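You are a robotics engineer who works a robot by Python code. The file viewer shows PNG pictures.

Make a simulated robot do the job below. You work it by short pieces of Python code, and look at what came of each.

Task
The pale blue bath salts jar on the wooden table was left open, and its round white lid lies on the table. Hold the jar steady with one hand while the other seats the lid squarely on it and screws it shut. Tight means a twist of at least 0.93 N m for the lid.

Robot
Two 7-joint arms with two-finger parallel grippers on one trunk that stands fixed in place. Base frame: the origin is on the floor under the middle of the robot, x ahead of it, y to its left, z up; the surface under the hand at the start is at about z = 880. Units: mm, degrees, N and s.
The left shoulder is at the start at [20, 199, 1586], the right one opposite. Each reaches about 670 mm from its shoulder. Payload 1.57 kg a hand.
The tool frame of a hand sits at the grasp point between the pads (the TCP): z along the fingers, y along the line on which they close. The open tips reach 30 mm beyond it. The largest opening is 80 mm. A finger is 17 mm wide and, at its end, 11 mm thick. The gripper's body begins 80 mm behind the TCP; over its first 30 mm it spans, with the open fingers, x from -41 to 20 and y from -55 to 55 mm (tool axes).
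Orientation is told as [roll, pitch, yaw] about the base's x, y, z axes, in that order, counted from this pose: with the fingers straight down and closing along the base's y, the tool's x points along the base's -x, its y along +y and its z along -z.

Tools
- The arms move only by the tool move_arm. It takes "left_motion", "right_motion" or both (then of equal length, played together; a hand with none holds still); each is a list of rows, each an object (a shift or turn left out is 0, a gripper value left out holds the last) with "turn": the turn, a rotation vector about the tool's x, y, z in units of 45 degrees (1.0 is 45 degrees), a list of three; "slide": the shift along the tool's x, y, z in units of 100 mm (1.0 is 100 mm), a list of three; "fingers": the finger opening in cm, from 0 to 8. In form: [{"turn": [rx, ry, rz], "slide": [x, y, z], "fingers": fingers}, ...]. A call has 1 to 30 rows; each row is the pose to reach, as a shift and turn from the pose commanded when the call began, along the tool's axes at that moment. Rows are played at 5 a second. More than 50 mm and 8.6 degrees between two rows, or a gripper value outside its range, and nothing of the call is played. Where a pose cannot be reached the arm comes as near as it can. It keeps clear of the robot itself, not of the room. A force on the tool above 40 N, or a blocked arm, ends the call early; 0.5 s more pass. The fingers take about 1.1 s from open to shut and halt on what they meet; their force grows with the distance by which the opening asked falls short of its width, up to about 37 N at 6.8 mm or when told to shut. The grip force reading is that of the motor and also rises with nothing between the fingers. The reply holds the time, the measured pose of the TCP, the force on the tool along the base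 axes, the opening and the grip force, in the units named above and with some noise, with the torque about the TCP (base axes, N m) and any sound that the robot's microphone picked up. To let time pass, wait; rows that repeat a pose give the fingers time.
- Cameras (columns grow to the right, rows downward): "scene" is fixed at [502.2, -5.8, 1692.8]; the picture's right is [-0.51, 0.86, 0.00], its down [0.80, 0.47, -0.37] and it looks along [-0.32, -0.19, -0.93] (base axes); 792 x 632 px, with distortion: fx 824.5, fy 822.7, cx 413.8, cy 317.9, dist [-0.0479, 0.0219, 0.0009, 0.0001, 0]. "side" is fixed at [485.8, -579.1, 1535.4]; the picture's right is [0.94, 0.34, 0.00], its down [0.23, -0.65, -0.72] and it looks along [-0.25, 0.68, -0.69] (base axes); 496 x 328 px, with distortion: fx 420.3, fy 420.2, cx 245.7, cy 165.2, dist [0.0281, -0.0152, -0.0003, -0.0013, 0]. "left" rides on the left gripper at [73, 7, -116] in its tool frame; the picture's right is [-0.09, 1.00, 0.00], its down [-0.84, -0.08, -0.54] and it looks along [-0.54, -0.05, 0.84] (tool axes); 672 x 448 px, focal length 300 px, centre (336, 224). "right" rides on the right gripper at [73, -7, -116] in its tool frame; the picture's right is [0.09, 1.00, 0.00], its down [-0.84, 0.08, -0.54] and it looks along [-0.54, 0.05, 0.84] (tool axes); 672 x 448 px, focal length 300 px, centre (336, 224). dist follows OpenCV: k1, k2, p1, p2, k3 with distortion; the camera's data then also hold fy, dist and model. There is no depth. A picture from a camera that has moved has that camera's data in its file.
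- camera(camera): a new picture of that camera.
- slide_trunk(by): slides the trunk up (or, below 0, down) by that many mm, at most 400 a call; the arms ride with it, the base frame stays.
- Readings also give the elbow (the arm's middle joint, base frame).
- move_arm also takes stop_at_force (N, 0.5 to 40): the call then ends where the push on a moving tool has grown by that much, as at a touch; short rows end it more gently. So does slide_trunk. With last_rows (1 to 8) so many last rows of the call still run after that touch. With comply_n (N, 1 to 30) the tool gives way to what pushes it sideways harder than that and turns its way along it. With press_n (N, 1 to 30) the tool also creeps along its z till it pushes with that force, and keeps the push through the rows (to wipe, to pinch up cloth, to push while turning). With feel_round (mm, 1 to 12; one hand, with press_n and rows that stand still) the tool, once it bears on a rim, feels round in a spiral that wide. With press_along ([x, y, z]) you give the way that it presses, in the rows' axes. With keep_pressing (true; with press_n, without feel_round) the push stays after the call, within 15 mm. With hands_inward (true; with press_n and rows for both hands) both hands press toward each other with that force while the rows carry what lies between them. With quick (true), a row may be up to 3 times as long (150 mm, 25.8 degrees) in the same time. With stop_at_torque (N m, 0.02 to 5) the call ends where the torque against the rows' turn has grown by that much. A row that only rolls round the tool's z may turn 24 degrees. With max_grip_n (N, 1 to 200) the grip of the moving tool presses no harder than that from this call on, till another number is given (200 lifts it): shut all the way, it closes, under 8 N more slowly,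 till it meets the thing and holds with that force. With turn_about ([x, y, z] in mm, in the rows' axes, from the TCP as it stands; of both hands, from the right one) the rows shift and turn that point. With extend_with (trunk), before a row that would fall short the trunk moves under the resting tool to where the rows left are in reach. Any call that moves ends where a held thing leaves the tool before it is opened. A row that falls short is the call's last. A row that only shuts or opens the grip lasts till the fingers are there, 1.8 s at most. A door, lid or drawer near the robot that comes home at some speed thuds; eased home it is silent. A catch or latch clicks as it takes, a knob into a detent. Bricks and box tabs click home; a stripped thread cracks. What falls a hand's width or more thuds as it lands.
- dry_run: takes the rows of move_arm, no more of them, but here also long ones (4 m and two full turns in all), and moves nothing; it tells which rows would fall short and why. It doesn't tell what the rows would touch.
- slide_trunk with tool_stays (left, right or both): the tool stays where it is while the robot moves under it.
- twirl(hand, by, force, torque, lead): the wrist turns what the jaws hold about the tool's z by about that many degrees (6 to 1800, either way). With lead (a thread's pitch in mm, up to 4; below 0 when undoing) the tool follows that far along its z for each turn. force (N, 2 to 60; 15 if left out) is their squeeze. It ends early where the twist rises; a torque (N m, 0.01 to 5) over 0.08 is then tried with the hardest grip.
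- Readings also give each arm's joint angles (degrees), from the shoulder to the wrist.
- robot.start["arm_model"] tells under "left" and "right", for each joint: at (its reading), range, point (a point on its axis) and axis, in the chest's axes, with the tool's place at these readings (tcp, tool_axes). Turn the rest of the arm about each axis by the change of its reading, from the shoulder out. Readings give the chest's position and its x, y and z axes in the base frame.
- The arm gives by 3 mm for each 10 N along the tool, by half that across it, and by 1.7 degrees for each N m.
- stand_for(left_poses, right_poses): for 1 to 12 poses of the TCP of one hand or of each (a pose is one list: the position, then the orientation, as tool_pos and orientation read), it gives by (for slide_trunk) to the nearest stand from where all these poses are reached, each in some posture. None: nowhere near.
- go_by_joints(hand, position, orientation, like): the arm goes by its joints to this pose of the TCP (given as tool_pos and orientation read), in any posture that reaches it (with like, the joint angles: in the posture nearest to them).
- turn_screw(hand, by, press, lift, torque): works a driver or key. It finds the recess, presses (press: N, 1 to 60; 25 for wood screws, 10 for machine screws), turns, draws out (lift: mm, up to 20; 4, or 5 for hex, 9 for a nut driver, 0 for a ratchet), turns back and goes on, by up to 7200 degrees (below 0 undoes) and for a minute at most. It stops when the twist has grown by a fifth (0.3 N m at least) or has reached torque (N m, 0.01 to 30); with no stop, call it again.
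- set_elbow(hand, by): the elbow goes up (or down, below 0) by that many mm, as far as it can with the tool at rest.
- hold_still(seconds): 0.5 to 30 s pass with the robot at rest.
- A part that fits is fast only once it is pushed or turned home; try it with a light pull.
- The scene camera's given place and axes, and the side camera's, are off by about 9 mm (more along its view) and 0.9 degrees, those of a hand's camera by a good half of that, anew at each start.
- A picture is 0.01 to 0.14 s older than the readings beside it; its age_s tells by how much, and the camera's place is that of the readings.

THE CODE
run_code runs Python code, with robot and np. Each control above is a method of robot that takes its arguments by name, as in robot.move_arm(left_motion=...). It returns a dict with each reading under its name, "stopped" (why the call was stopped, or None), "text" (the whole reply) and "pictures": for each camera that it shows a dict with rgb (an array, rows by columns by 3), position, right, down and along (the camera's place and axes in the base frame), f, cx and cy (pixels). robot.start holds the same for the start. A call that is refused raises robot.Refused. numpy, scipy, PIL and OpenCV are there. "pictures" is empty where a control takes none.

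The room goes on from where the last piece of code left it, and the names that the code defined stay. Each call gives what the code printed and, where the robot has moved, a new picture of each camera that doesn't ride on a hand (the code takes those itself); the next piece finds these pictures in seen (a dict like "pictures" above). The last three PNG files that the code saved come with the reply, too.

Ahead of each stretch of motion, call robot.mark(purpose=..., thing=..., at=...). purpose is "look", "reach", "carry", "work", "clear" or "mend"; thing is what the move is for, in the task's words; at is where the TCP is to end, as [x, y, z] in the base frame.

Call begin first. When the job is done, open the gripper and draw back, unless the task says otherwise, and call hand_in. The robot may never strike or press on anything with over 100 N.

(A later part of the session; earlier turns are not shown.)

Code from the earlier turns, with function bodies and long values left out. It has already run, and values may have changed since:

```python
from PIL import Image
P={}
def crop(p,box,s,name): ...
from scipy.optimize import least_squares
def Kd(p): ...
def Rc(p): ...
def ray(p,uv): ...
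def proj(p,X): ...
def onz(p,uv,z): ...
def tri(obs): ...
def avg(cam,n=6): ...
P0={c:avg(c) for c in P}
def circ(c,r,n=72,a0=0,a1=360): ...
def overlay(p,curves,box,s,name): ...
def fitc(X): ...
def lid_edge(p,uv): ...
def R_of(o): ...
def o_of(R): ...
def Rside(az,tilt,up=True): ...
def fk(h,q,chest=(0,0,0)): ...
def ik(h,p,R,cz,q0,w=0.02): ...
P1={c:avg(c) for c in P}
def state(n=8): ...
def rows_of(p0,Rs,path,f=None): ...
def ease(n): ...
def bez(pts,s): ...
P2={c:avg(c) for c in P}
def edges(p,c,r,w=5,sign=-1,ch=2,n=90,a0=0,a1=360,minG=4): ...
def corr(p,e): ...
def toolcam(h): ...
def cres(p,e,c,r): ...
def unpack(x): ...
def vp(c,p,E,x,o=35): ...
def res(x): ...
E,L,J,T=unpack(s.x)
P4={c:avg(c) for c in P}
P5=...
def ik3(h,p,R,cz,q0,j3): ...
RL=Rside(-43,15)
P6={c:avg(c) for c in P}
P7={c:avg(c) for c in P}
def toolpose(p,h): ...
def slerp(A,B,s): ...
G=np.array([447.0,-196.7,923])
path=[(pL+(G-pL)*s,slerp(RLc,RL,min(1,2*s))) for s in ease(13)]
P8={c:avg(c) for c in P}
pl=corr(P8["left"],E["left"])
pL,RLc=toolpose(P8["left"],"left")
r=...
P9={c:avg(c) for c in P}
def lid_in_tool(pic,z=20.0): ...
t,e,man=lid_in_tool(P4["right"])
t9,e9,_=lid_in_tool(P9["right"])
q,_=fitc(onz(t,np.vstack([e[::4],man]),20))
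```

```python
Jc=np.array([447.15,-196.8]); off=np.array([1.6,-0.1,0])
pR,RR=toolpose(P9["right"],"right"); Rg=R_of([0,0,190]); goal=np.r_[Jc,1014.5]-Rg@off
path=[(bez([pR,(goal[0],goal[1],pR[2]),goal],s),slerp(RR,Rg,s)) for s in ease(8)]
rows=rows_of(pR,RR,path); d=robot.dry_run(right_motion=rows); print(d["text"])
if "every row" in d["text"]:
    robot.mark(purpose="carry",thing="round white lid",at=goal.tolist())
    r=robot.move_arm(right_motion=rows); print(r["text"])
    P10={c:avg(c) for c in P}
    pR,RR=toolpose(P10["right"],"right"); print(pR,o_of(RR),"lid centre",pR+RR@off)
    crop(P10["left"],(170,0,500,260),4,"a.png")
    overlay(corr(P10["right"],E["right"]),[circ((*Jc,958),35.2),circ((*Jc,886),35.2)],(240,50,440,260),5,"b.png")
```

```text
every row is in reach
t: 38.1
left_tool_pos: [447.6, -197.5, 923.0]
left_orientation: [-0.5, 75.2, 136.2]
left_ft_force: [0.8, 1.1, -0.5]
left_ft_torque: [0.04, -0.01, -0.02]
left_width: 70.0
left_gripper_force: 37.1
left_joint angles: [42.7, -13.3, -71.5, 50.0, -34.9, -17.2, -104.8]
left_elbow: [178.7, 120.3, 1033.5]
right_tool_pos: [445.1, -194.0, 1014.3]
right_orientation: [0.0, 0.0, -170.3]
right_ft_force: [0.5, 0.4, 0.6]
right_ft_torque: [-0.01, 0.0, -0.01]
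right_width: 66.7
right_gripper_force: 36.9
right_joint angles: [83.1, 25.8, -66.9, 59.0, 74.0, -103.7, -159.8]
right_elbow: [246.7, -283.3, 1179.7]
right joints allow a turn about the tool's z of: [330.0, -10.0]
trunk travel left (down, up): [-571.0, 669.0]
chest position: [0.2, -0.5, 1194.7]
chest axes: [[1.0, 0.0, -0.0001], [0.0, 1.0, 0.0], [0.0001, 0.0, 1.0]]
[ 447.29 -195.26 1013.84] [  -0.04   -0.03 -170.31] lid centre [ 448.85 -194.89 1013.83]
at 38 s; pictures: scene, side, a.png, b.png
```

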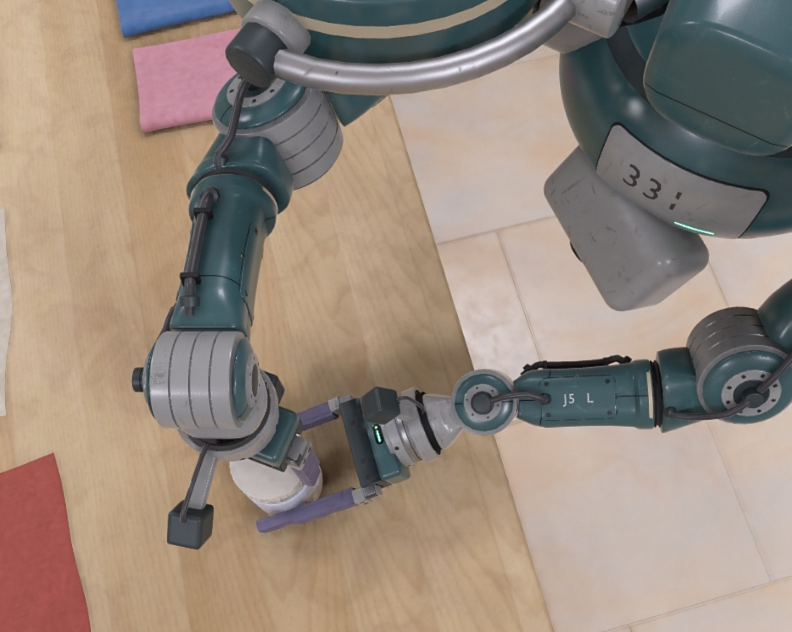

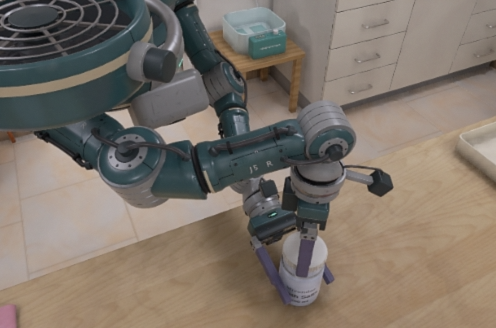

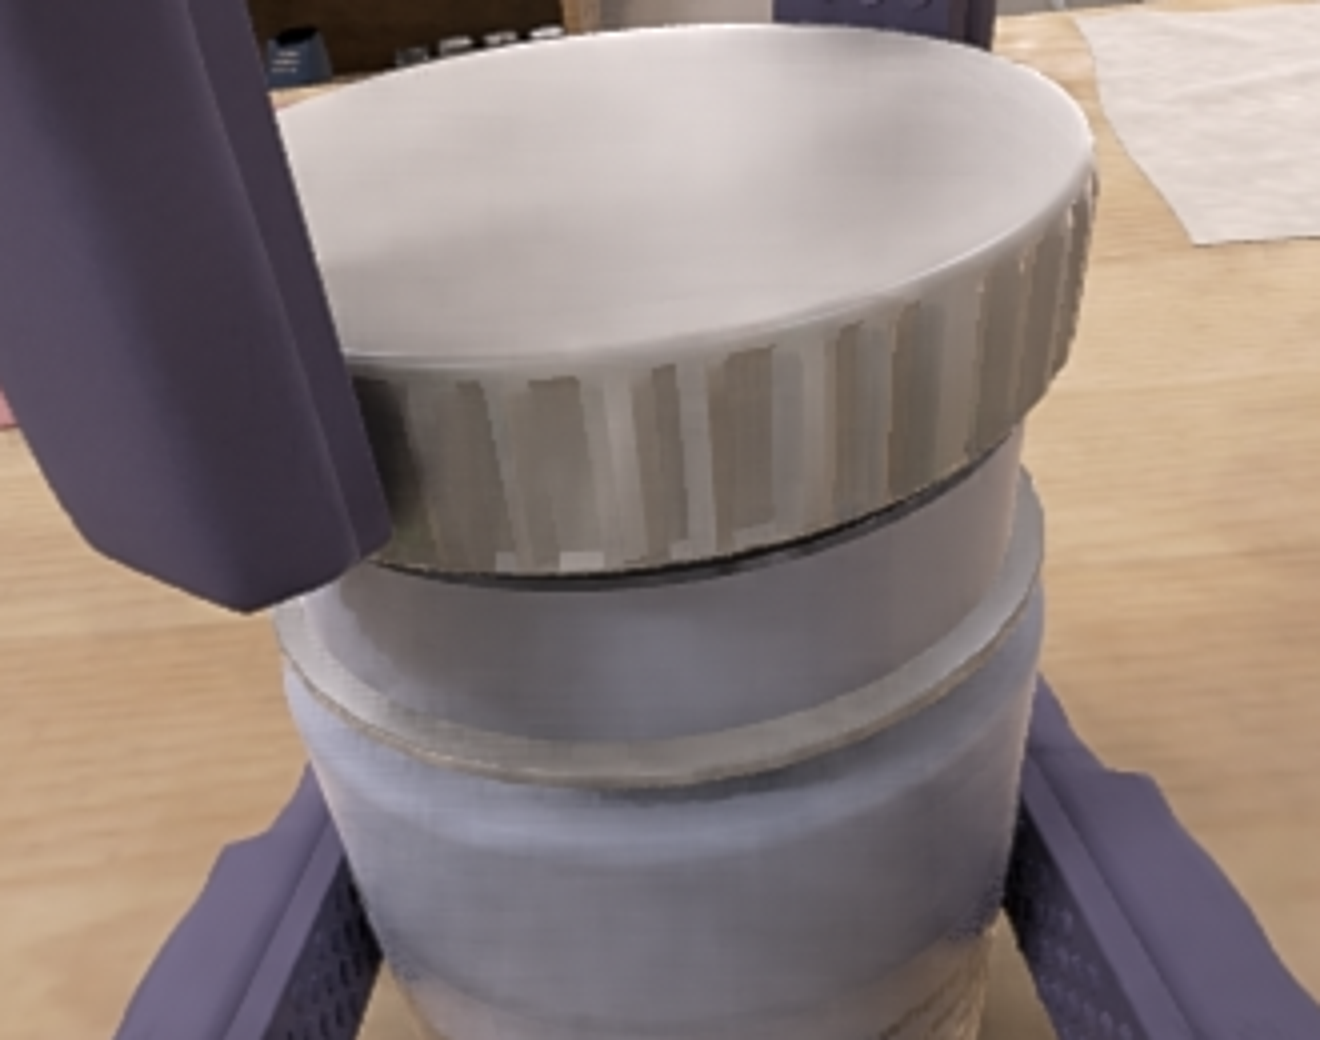

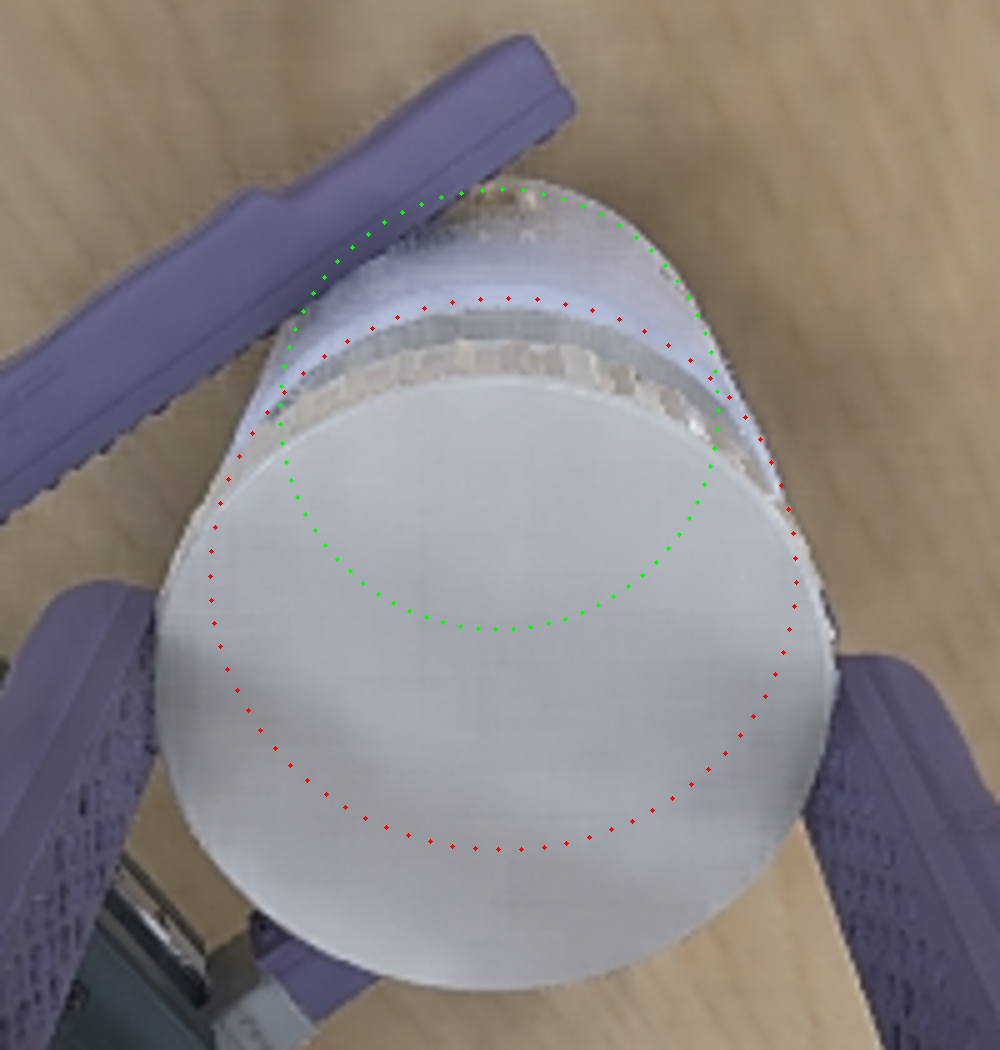

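```python
pl=corr(P10["left"],E["left"]); cvt=lambda a:np.array(a)/4+(170,0)-.5
top=cvt([(282,110),(400,67),(560,36),(700,25),(850,28),(980,50),(1060,88),(1092,140),(1050,205),(940,268),(800,315),(640,347),(480,360),(360,355)])
rim=cvt([(400,573),(480,586),(580,591),(700,580),(800,555),(900,512),(980,463)])
ring=cvt([(275,630),(310,690),(400,750),(500,778),(600,786),(700,782),(800,757),(900,712),(980,650),(1030,585),(1043,520)])
def fit3(p,e,r,c0):
    s=least_squares(lambda c:cres(p,e,c,r)*100/(p["position"][2]-c[2]),c0); return s.x,np.std(cres(p,e,s.x,r))
print("lid top",fit3(pl,top,33.7,[447,-196,994]))
for z in (993,994,995): print(z,fitc(onz(pl,top,z)))
for z in (962,963,964,965): print("ring",z,fitc(onz(pl,ring,z)))
# side silhouettes: bearing of the tangents in plan view
def tang(uv): v=ray(pl,cvt([uv]))[0]; return np.degrees(np.arctan2(v[1],v[0]))
aL=np.mean([tang(u) for u in[(290,700),(340,840),(385,945)]]); aR=np.mean([tang(u) for u in[(1042,630),(1020,800),(1003,905)]])
dist=35.4/np.sin(np.radians(aL-aR)/2); am=np.radians((aL+aR)/2); print("jar by body",pl["position"][:2]+dist*np.array([np.cos(am),np.sin(am)]),dist)
print("neck r",dist*np.sin(am-np.radians(tang((1020,450)))),"lid right edge",dist*np.sin(am-np.radians(tang((1092,140)))),dist*np.sin(am-np.radians(tang((1085,270)))))
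lc=pR+RR@off
overlay(pl,[circ((lc[0],lc[1],lc[2]-20),33.7),circ((*Jc,978.5),31.1),circ((*Jc,964),34.2)],(170,0,500,260),4,"a.png")
```

```text
lid top (array([ 447.32, -195.21,  995.17]), np.float64(0.3169625427560064))
993 (array([ 453.44, -200.21,   36.51]), np.float64(0.35956846473777326))
994 (array([ 450.68, -197.86,   35.26]), np.float64(0.3467666544316123))
995 (array([ 447.92, -195.51,   34.01]), np.float64(0.3339750273840125))
ring 962 (array([ 450.25, -198.57,   35.62]), np.float64(0.3276825586053661))
ring 963 (array([ 448.97, -197.46,   35.03]), np.float64(0.32209570307763663))
ring 964 (array([ 447.68, -196.34,   34.44]), np.float64(0.316513463216524))
ring 965 (array([ 446.4 , -195.23,   33.85]), np.float64(0.3109359832389558))
jar by body [ 446.17 -195.72] 97.62357994442002
neck r 30.774618043076458 lid right edge 32.486276983063206 33.38833946577911
at 38 s; pictures: a.png
```

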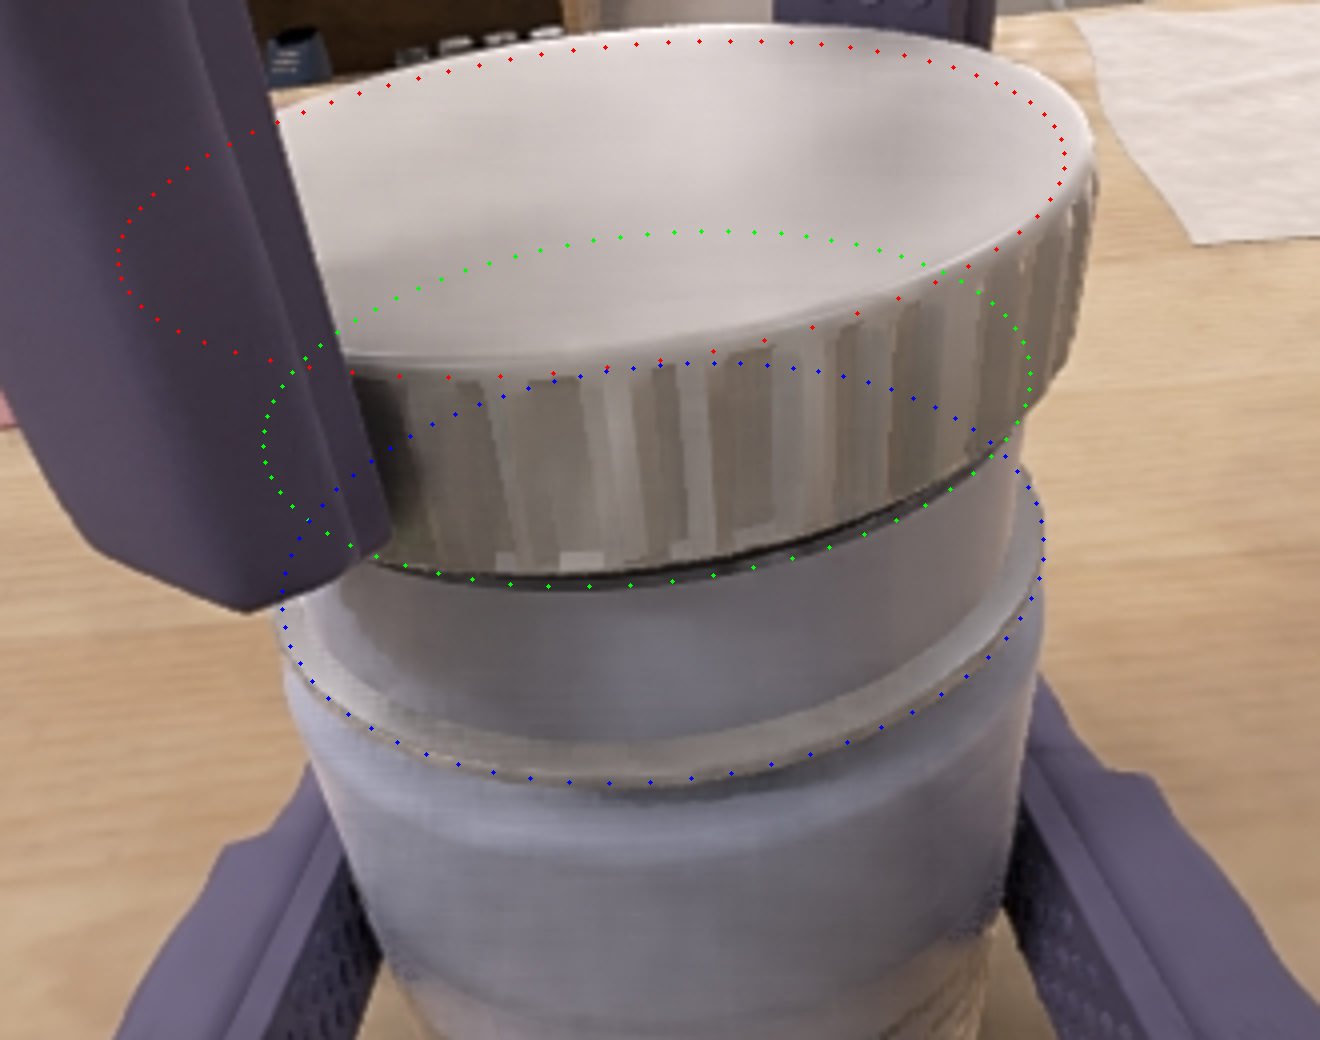

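```python
dxy=np.array([-.5,-1.4])
path=[(pR+np.r_[dxy*min(1,(i+1)/1),-z],R_of([0,0,189.7])) for i,z in enumerate([.6,1.8,3,4.4,5.8,7.2,8.6,10,11.4,12.8,14.2,15.5])]
robot.mark(purpose="carry",thing="round white lid",at=[446,-196.5,1003])
r=robot.move_arm(right_motion=rows_of(pR,RR,path),stop_at_force=5); print(r["text"])
P11={c:avg(c) for c in P}
pR,RR=toolpose(P11["right"],"right"); print(pR,o_of(RR),"lid centre",pR+RR@off)
crop(P11["left"],(170,0,500,260),4,"a.png");crop(P11["right"],(240,50,440,260),5,"b.png")
```

```text
t: 40.0
left_tool_pos: [447.6, -197.5, 923.0]
left_orientation: [-0.5, 75.1, 136.3]
left_ft_force: [0.0, -0.2, 0.6]
left_ft_torque: [-0.02, -0.05, 0.02]
left_width: 70.0
left_gripper_force: 36.9
left_joint angles: [42.8, -13.3, -71.6, 50.0, -34.8, -17.3, -104.9]
left_elbow: [178.7, 120.3, 1033.5]
right_tool_pos: [444.3, -197.3, 1010.5]
right_orientation: [0.0, 0.0, -170.3]
right_ft_force: [-0.7, 0.8, 1.2]
right_ft_torque: [0.04, 0.01, -0.05]
right_width: 66.7
right_gripper_force: 36.4
right_joint angles: [82.6, 26.2, -66.8, 59.0, 73.8, -103.3, -160.2]
right_elbow: [244.5, -281.5, 1178.2]
right joints allow a turn about the tool's z of: [340.0, -10.0]
trunk travel left (down, up): [-571.0, 669.0]
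chest position: [0.3, -0.5, 1194.6]
chest axes: [[1.0, 0.0, 0.0], [0.0, 1.0, 0.0], [0.0, 0.0, 1.0]]
stopped in row 7 (right hand): the force on the tool changed by as much as was asked; the commanded pose now lies on the row's line, as far along as the tool got
[ 447.12 -197.64 1010.38] [  -0.08    0.01 -170.41] lid centre [ 448.68 -197.28 1010.38]
at 40 s; pictures: scene, side, a.png, b.png
```

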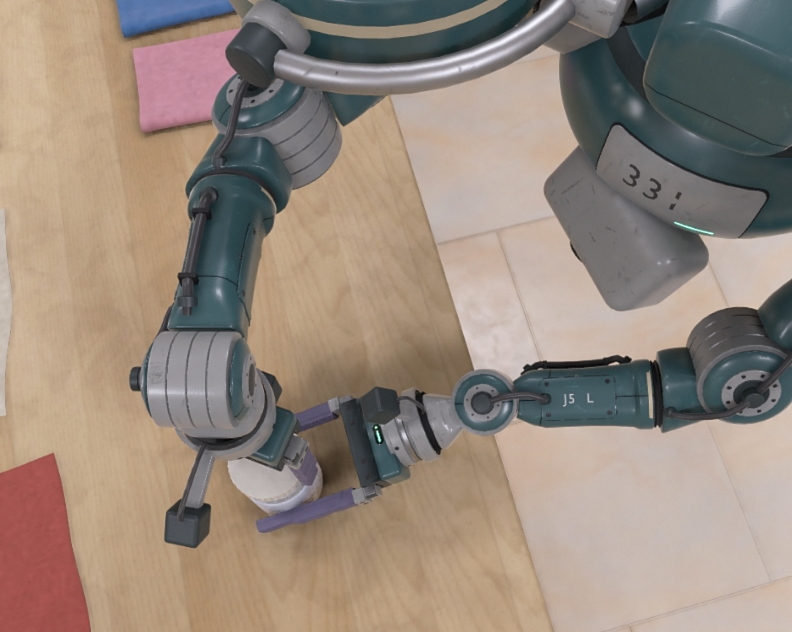

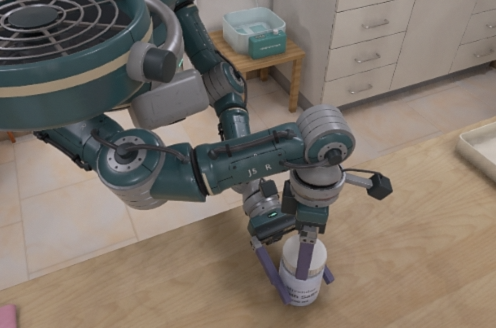

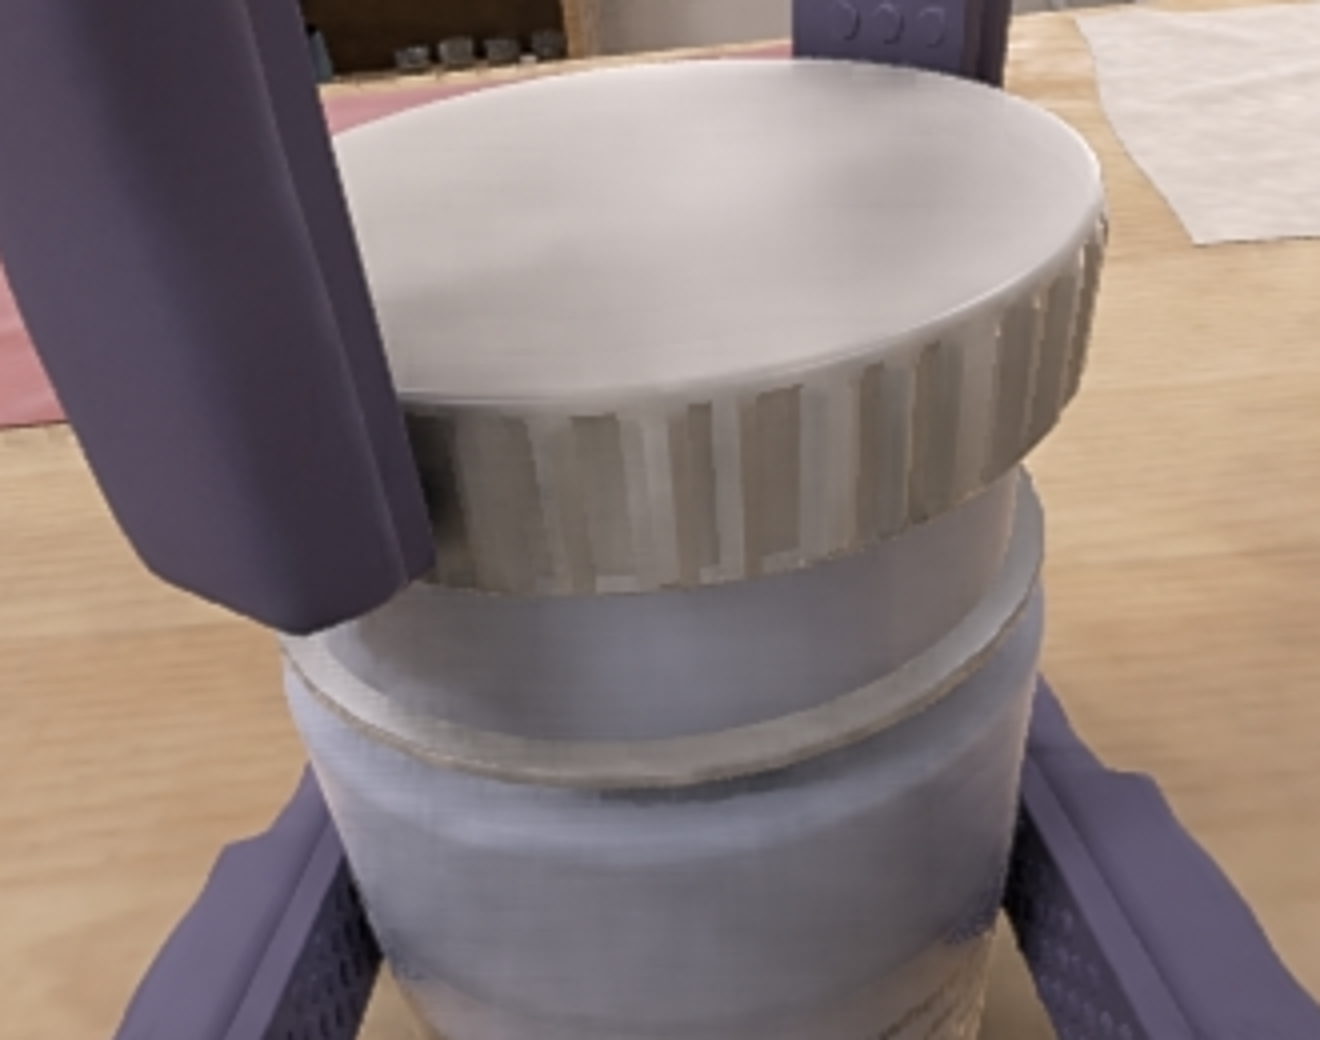

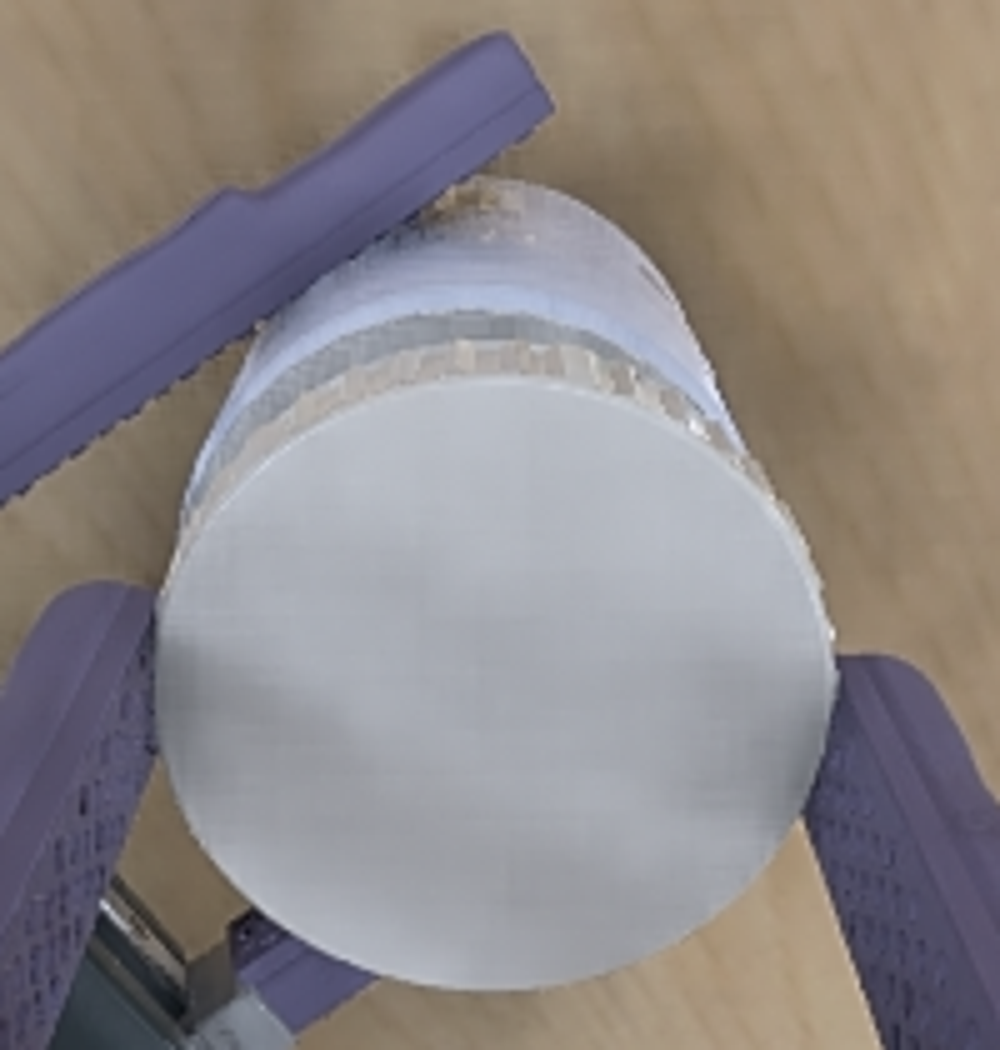

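```python
pl=corr(P11["left"],E["left"])
top=cvt([(335,135),(450,97),(600,69),(750,59),(880,63),(1000,88),(1075,130),(1103,185),(1060,250),(950,313),(820,355),(660,387),(500,398),(400,392)])
print("lid top",fit3(pl,top,33.7,[447,-196,992]))
print("jar body",pl["position"][:2]+dist*np.array([np.cos(am),np.sin(am)]),"ring",fit3(pl,ring,34.2,[447,-196,964]))
print("lid right edge",dist*np.sin(am-np.radians(tang((1103,185)))))
pr=corr(P11["right"],E["right"])
rr=np.array([(205,480),(250,410),(320,352),(400,320),(480,310),(560,318),(640,350),(705,405)])/5+(240,50)-.5
for z in(964,965,966):
    s=least_squares(lambda c:cres(pr,rr,(c[0],c[1],z),34.2),[447,-196]); print(z,s.x,"lid-jar",(pR+RR@off)[:2]-s.x)
```

```text
lid top (array([ 447.75, -198.31,  991.85]), np.float64(0.3149647194177618))
jar body [ 446.27 -195.82] ring (array([ 447.1 , -195.84,  964.6 ]), np.float64(0.3076504414311546))
lid right edge 33.62988170346957
964 [ 448.17 -196.13] lid-jar [ 0.51 -1.14]
965 [ 448.36 -196.12] lid-jar [ 0.32 -1.15]
966 [ 448.55 -196.11] lid-jar [ 0.13 -1.16]
at 40 s; pictures: none, as the robot has not moved
```

```python
robot.mark(purpose="work",thing="round white lid",at=[445,-196,1004])
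r=robot.move_arm(right_motion=[{},{}],press_n=8,feel_round=3); print(r["text"])
P12={c:avg(c) for c in P}
pR,RR=toolpose(P12["right"],"right"); print(pR,o_of(RR),"lid centre",pR+RR@off)
crop(P12["left"],(170,0,500,260),4,"a.png");crop(P12["right"],(240,50,440,260),5,"b.png")
```

```text
t: 45.3
left_tool_pos: [448.3, -197.3, 923.0]
left_orientation: [-0.4, 75.0, 136.4]
left_ft_force: [0.0, 0.8, 0.3]
left_mean force: [-1.39, 1.02, 0.38]
left_ft_torque: [0.03, -0.03, -0.02]
left_width: 70.0
left_gripper_force: 36.5
left_joint angles: [43.1, -13.3, -71.9, 49.9, -34.0, -17.4, -105.0]
left_elbow: [179.3, 121.0, 1036.3]
right_tool_pos: [445.5, -195.1, 1004.0]
right_orientation: [0.1, -0.1, -170.1]
right_ft_force: [-0.8, 0.5, -0.3]
right_mean force: [-0.06, -0.31, 7.03]
right_ft_torque: [0.02, -0.04, -0.04]
right_width: 66.7
right_gripper_force: 37.2
right_joint angles: [81.7, 25.8, -66.7, 59.1, 73.2, -102.8, -160.1]
right_elbow: [243.2, -280.6, 1171.2]
right joints allow a turn about the tool's z of: [340.0, -10.0]
the right tool went since the first touch: [-0.2, 2.2, -6.2]
trunk travel left (down, up): [-571.0, 669.0]
chest position: [0.3, -0.5, 1194.5]
chest axes: [[1.0, 0.0, 0.0], [0.0, 1.0, 0.0], [0.0, 0.0, 1.0]]
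stopped in row 2 (right hand): it sank and bears again, or is held from two sides; the commanded pose is now the measured one
[ 446.72 -197.01 1003.49] [   0.13   -0.06 -170.23] lid centre [ 448.27 -196.64 1003.49]
at 45 s; pictures: scene, side, a.png, b.png
```

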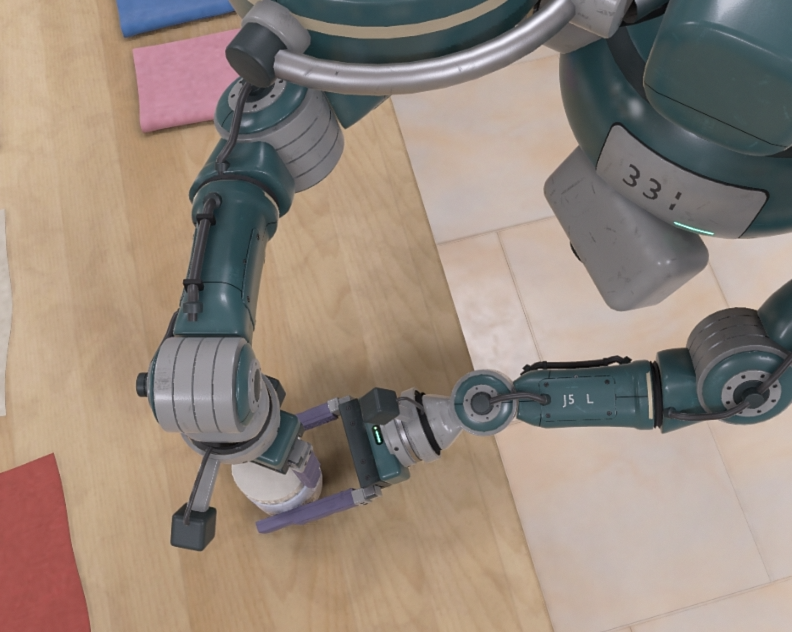

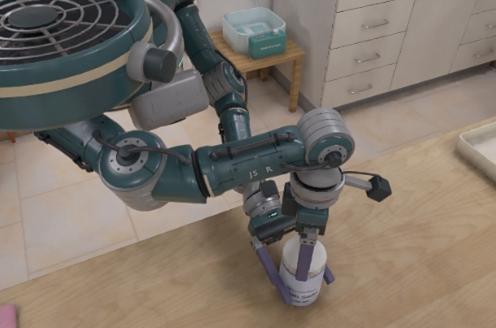

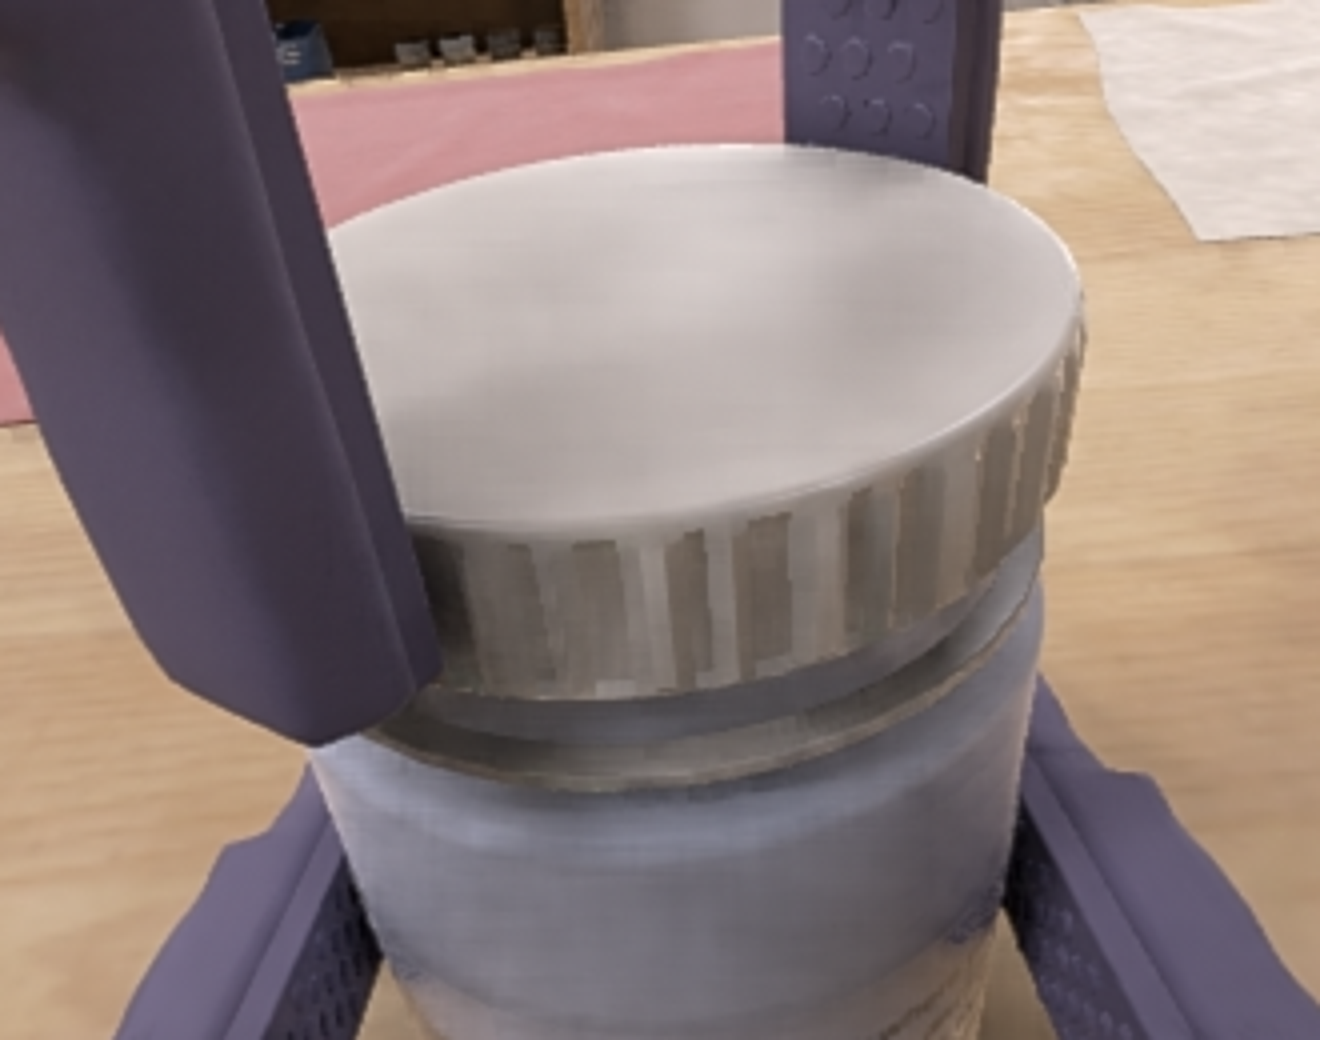

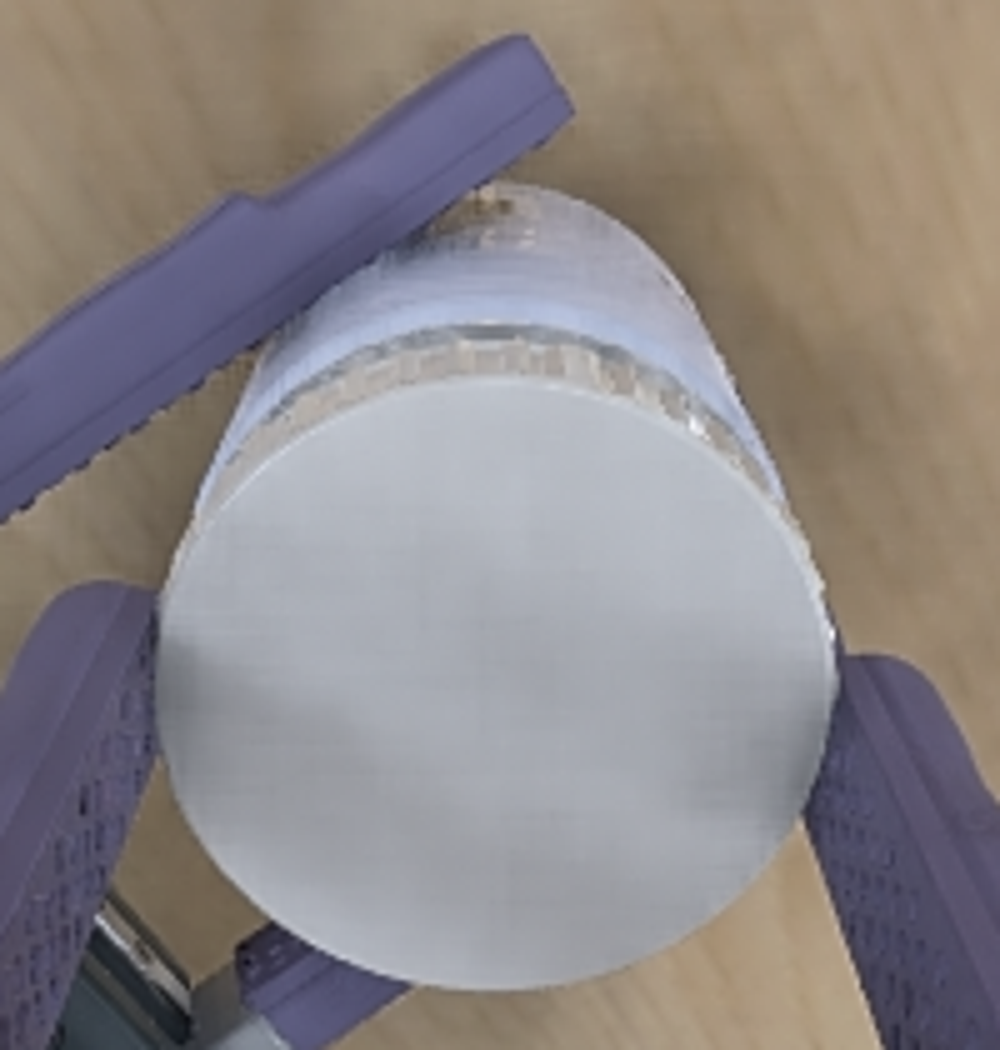

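```python
steps=[6,12]+[16]*12+[12,9]+[6.5]*14
ang=np.cumsum(steps); rows=[{"turn":[0,0,float(a/45)]} for a in ang]
d=robot.dry_run(right_motion=rows); print(d["text"],ang[-1])
if "every row" in d["text"]:
    robot.mark(purpose="work",thing="round white lid",at=[447,-196,1000])
    r=robot.move_arm(right_motion=rows,press_n=5,stop_at_torque=0.35,turn_about=[1.6,-0.1,0]); print(r["text"])
    P13={c:avg(c) for c in P}
    pR,RR=toolpose(P13["right"],"right"); print(pR,o_of(RR),"lid centre",pR+RR@off)
    crop(P13["left"],(170,0,500,330),3,"a.png");crop(P13["right"],(240,50,440,260),5,"b.png")
```

```text
every row is in reach 322.0
t: 49.8
left_tool_pos: [448.2, -197.5, 922.6]
left_orientation: [-0.8, 74.9, 136.7]
left_ft_force: [0.9, -0.6, -0.4]
left_ft_torque: [0.05, -0.06, 0.72]
left_width: 70.0
left_gripper_force: 36.7
left_joint angles: [42.9, -13.5, -71.7, 49.9, -34.3, -18.1, -105.0]
left_elbow: [181.1, 120.1, 1033.0]
right_tool_pos: [447.4, -197.4, 1001.7]
right_orientation: [-0.1, 0.1, -59.5]
right_ft_force: [0.0, 1.2, 0.4]
right_ft_torque: [0.06, 0.04, -0.74]
right_width: 66.7
right_gripper_force: 36.4
right_joint angles: [70.1, 16.4, -35.3, 57.1, 43.4, -115.0, 79.8]
right_elbow: [247.6, -252.3, 1136.1]
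right joints allow a turn about the tool's z of: [90.0, -260.0]
trunk travel left (down, up): [-571.0, 669.0]
chest position: [0.3, -0.5, 1194.6]
chest axes: [[1.0, 0.0, 0.0], [0.0, 1.0, 0.0], [0.0, 0.0, 1.0]]
stopped in row 21 (right hand): the torque grew by the amount asked; the commanded pose is now the measured one
[ 449.33 -196.48 1001.62] [ -0.16   0.29 -59.48] lid centre [ 448.44 -195.16 1001.63]
at 50 s; pictures: scene, side, a.png, b.png
```

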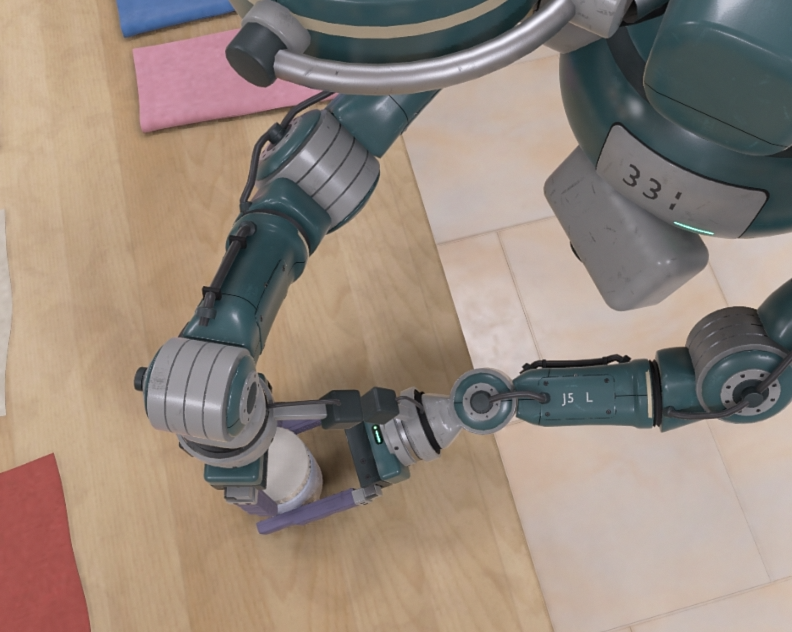

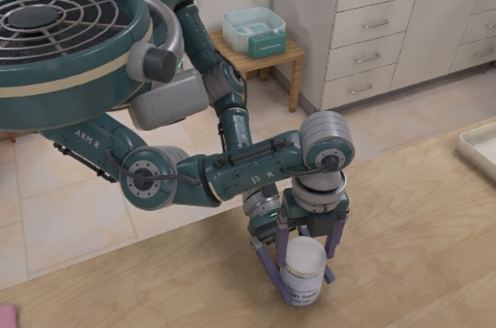

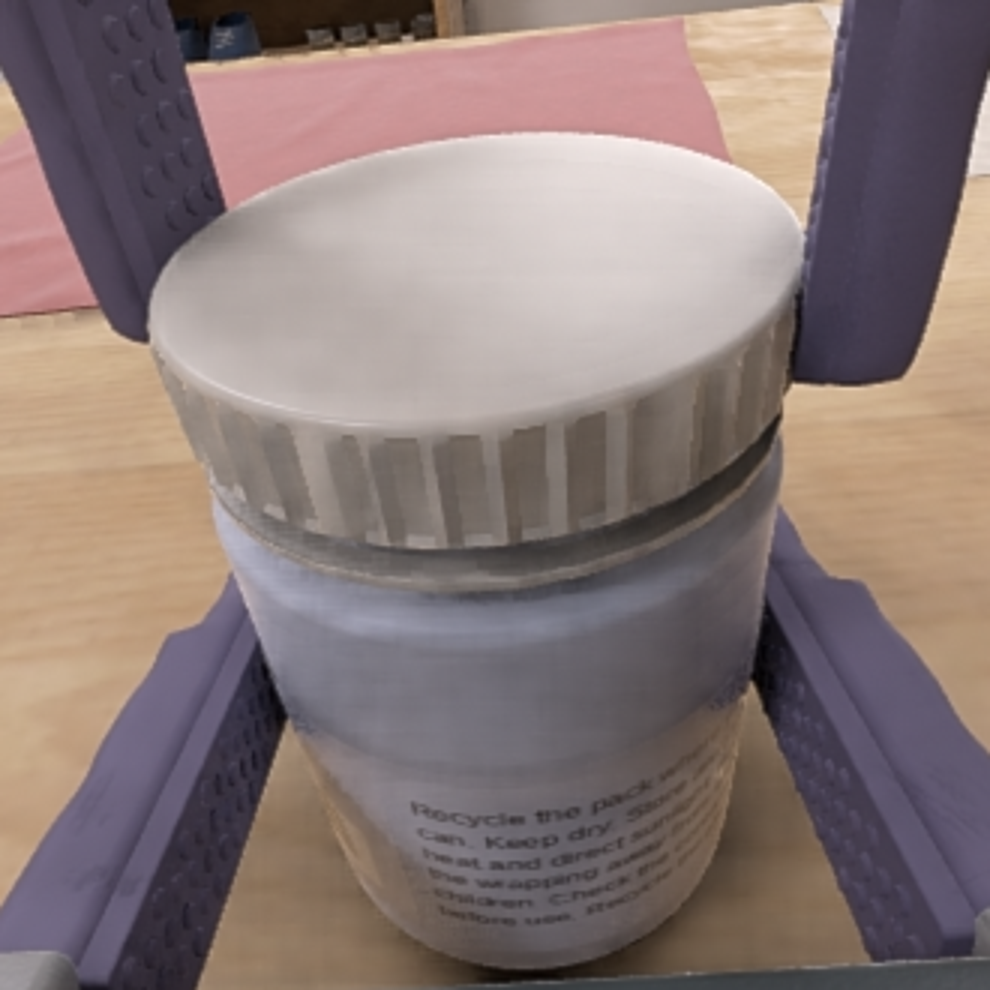

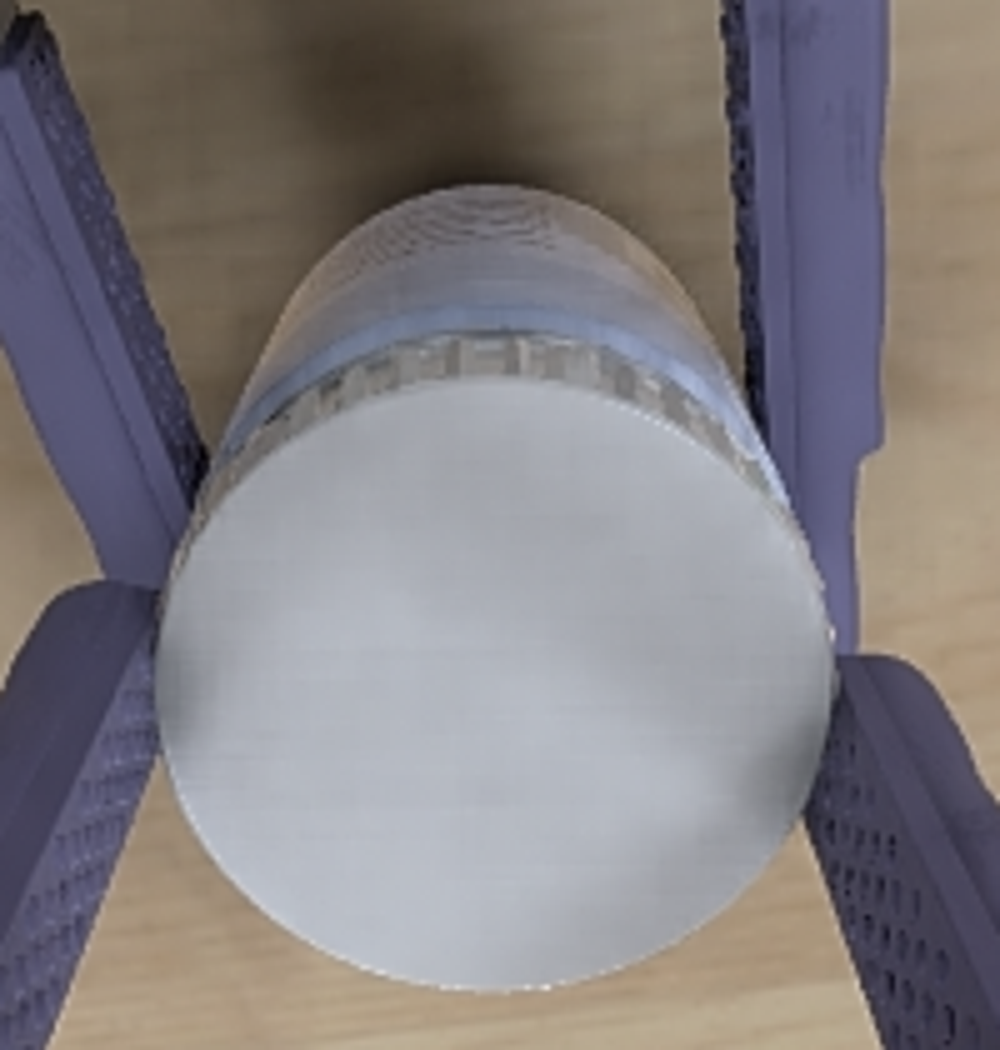

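```python
robot.mark(purpose="work",thing="round white lid",at=[447.4,-197.4,1001.5])
r=robot.move_arm(right_motion=[{"turn":[0,0,a/45]} for a in (1.5,3,4.5)],turn_about=[1.6,-0.1,0])
print({k:r[k] for k in("stopped","right_tool_pos","right_orientation","right_ft_force","right_ft_torque","left_ft_torque","left_orientation")})
tz=(r["right_ft_torque"][2]-r["left_ft_torque"][2])/2
if tz<0.95 and not r["stopped"]:
    r=robot.move_arm(right_motion=[{"turn":[0,0,a/45]} for a in np.arange(1,26)*.9],turn_about=[1.6,-0.1,0],stop_at_torque=float(1.08-max(tz,0)))
    print(r["text"])
P14={c:avg(c) for c in P}
crop(P14["left"],(170,0,500,330),3,"a.png");crop(P14["right"],(240,50,440,260),5,"b.png")
```

```text
{'stopped': None, 'right_tool_pos': [447.4, -197.8, 1001.7], 'right_orientation': [-0.1, 0.2, -61.6], 'right_ft_force': [-1.9, 0.7, 0.6], 'right_ft_torque': [0.05, 0.0, 0.29], 'left_ft_torque': [0.03, 0.03, -0.26], 'left_orientation': [-0.4, 74.9, 134.9]}
t: 55.3
left_tool_pos: [448.1, -197.3, 921.9]
left_orientation: [0.1, 74.6, 134.3]
left_ft_force: [0.9, -0.1, 0.6]
left_ft_torque: [0.04, -0.04, -0.16]
left_width: 70.0
left_gripper_force: 37.1
left_joint angles: [44.8, -12.4, -73.5, 49.0, -31.3, -14.1, -105.3]
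left_elbow: [186.6, 121.9, 1038.9]
right_tool_pos: [447.1, -197.7, 1001.6]
right_orientation: [-0.2, 0.1, -69.8]
right_ft_force: [-0.6, 0.0, -0.8]
right_ft_torque: [-0.01, -0.02, 0.17]
right_width: 66.7
right_gripper_force: 36.2
right_joint angles: [73.5, 20.5, -46.6, 57.4, 54.9, -110.7, 94.1]
right_elbow: [244.4, -268.1, 1148.0]
right joints allow a turn about the tool's z of: [80.0, -270.0]
trunk travel left (down, up): [-571.0, 669.0]
chest position: [0.5, 0.3, 1197.3]
chest axes: [[1.0, 0.0, 0.0001], [0.0, 1.0, 0.0], [-0.0001, 0.0, 1.0]]
stopped in row 11 (right hand): the torque grew by the amount asked; the commanded pose is now the measured one
at 55 s; pictures: scene, side, a.png, b.png
```

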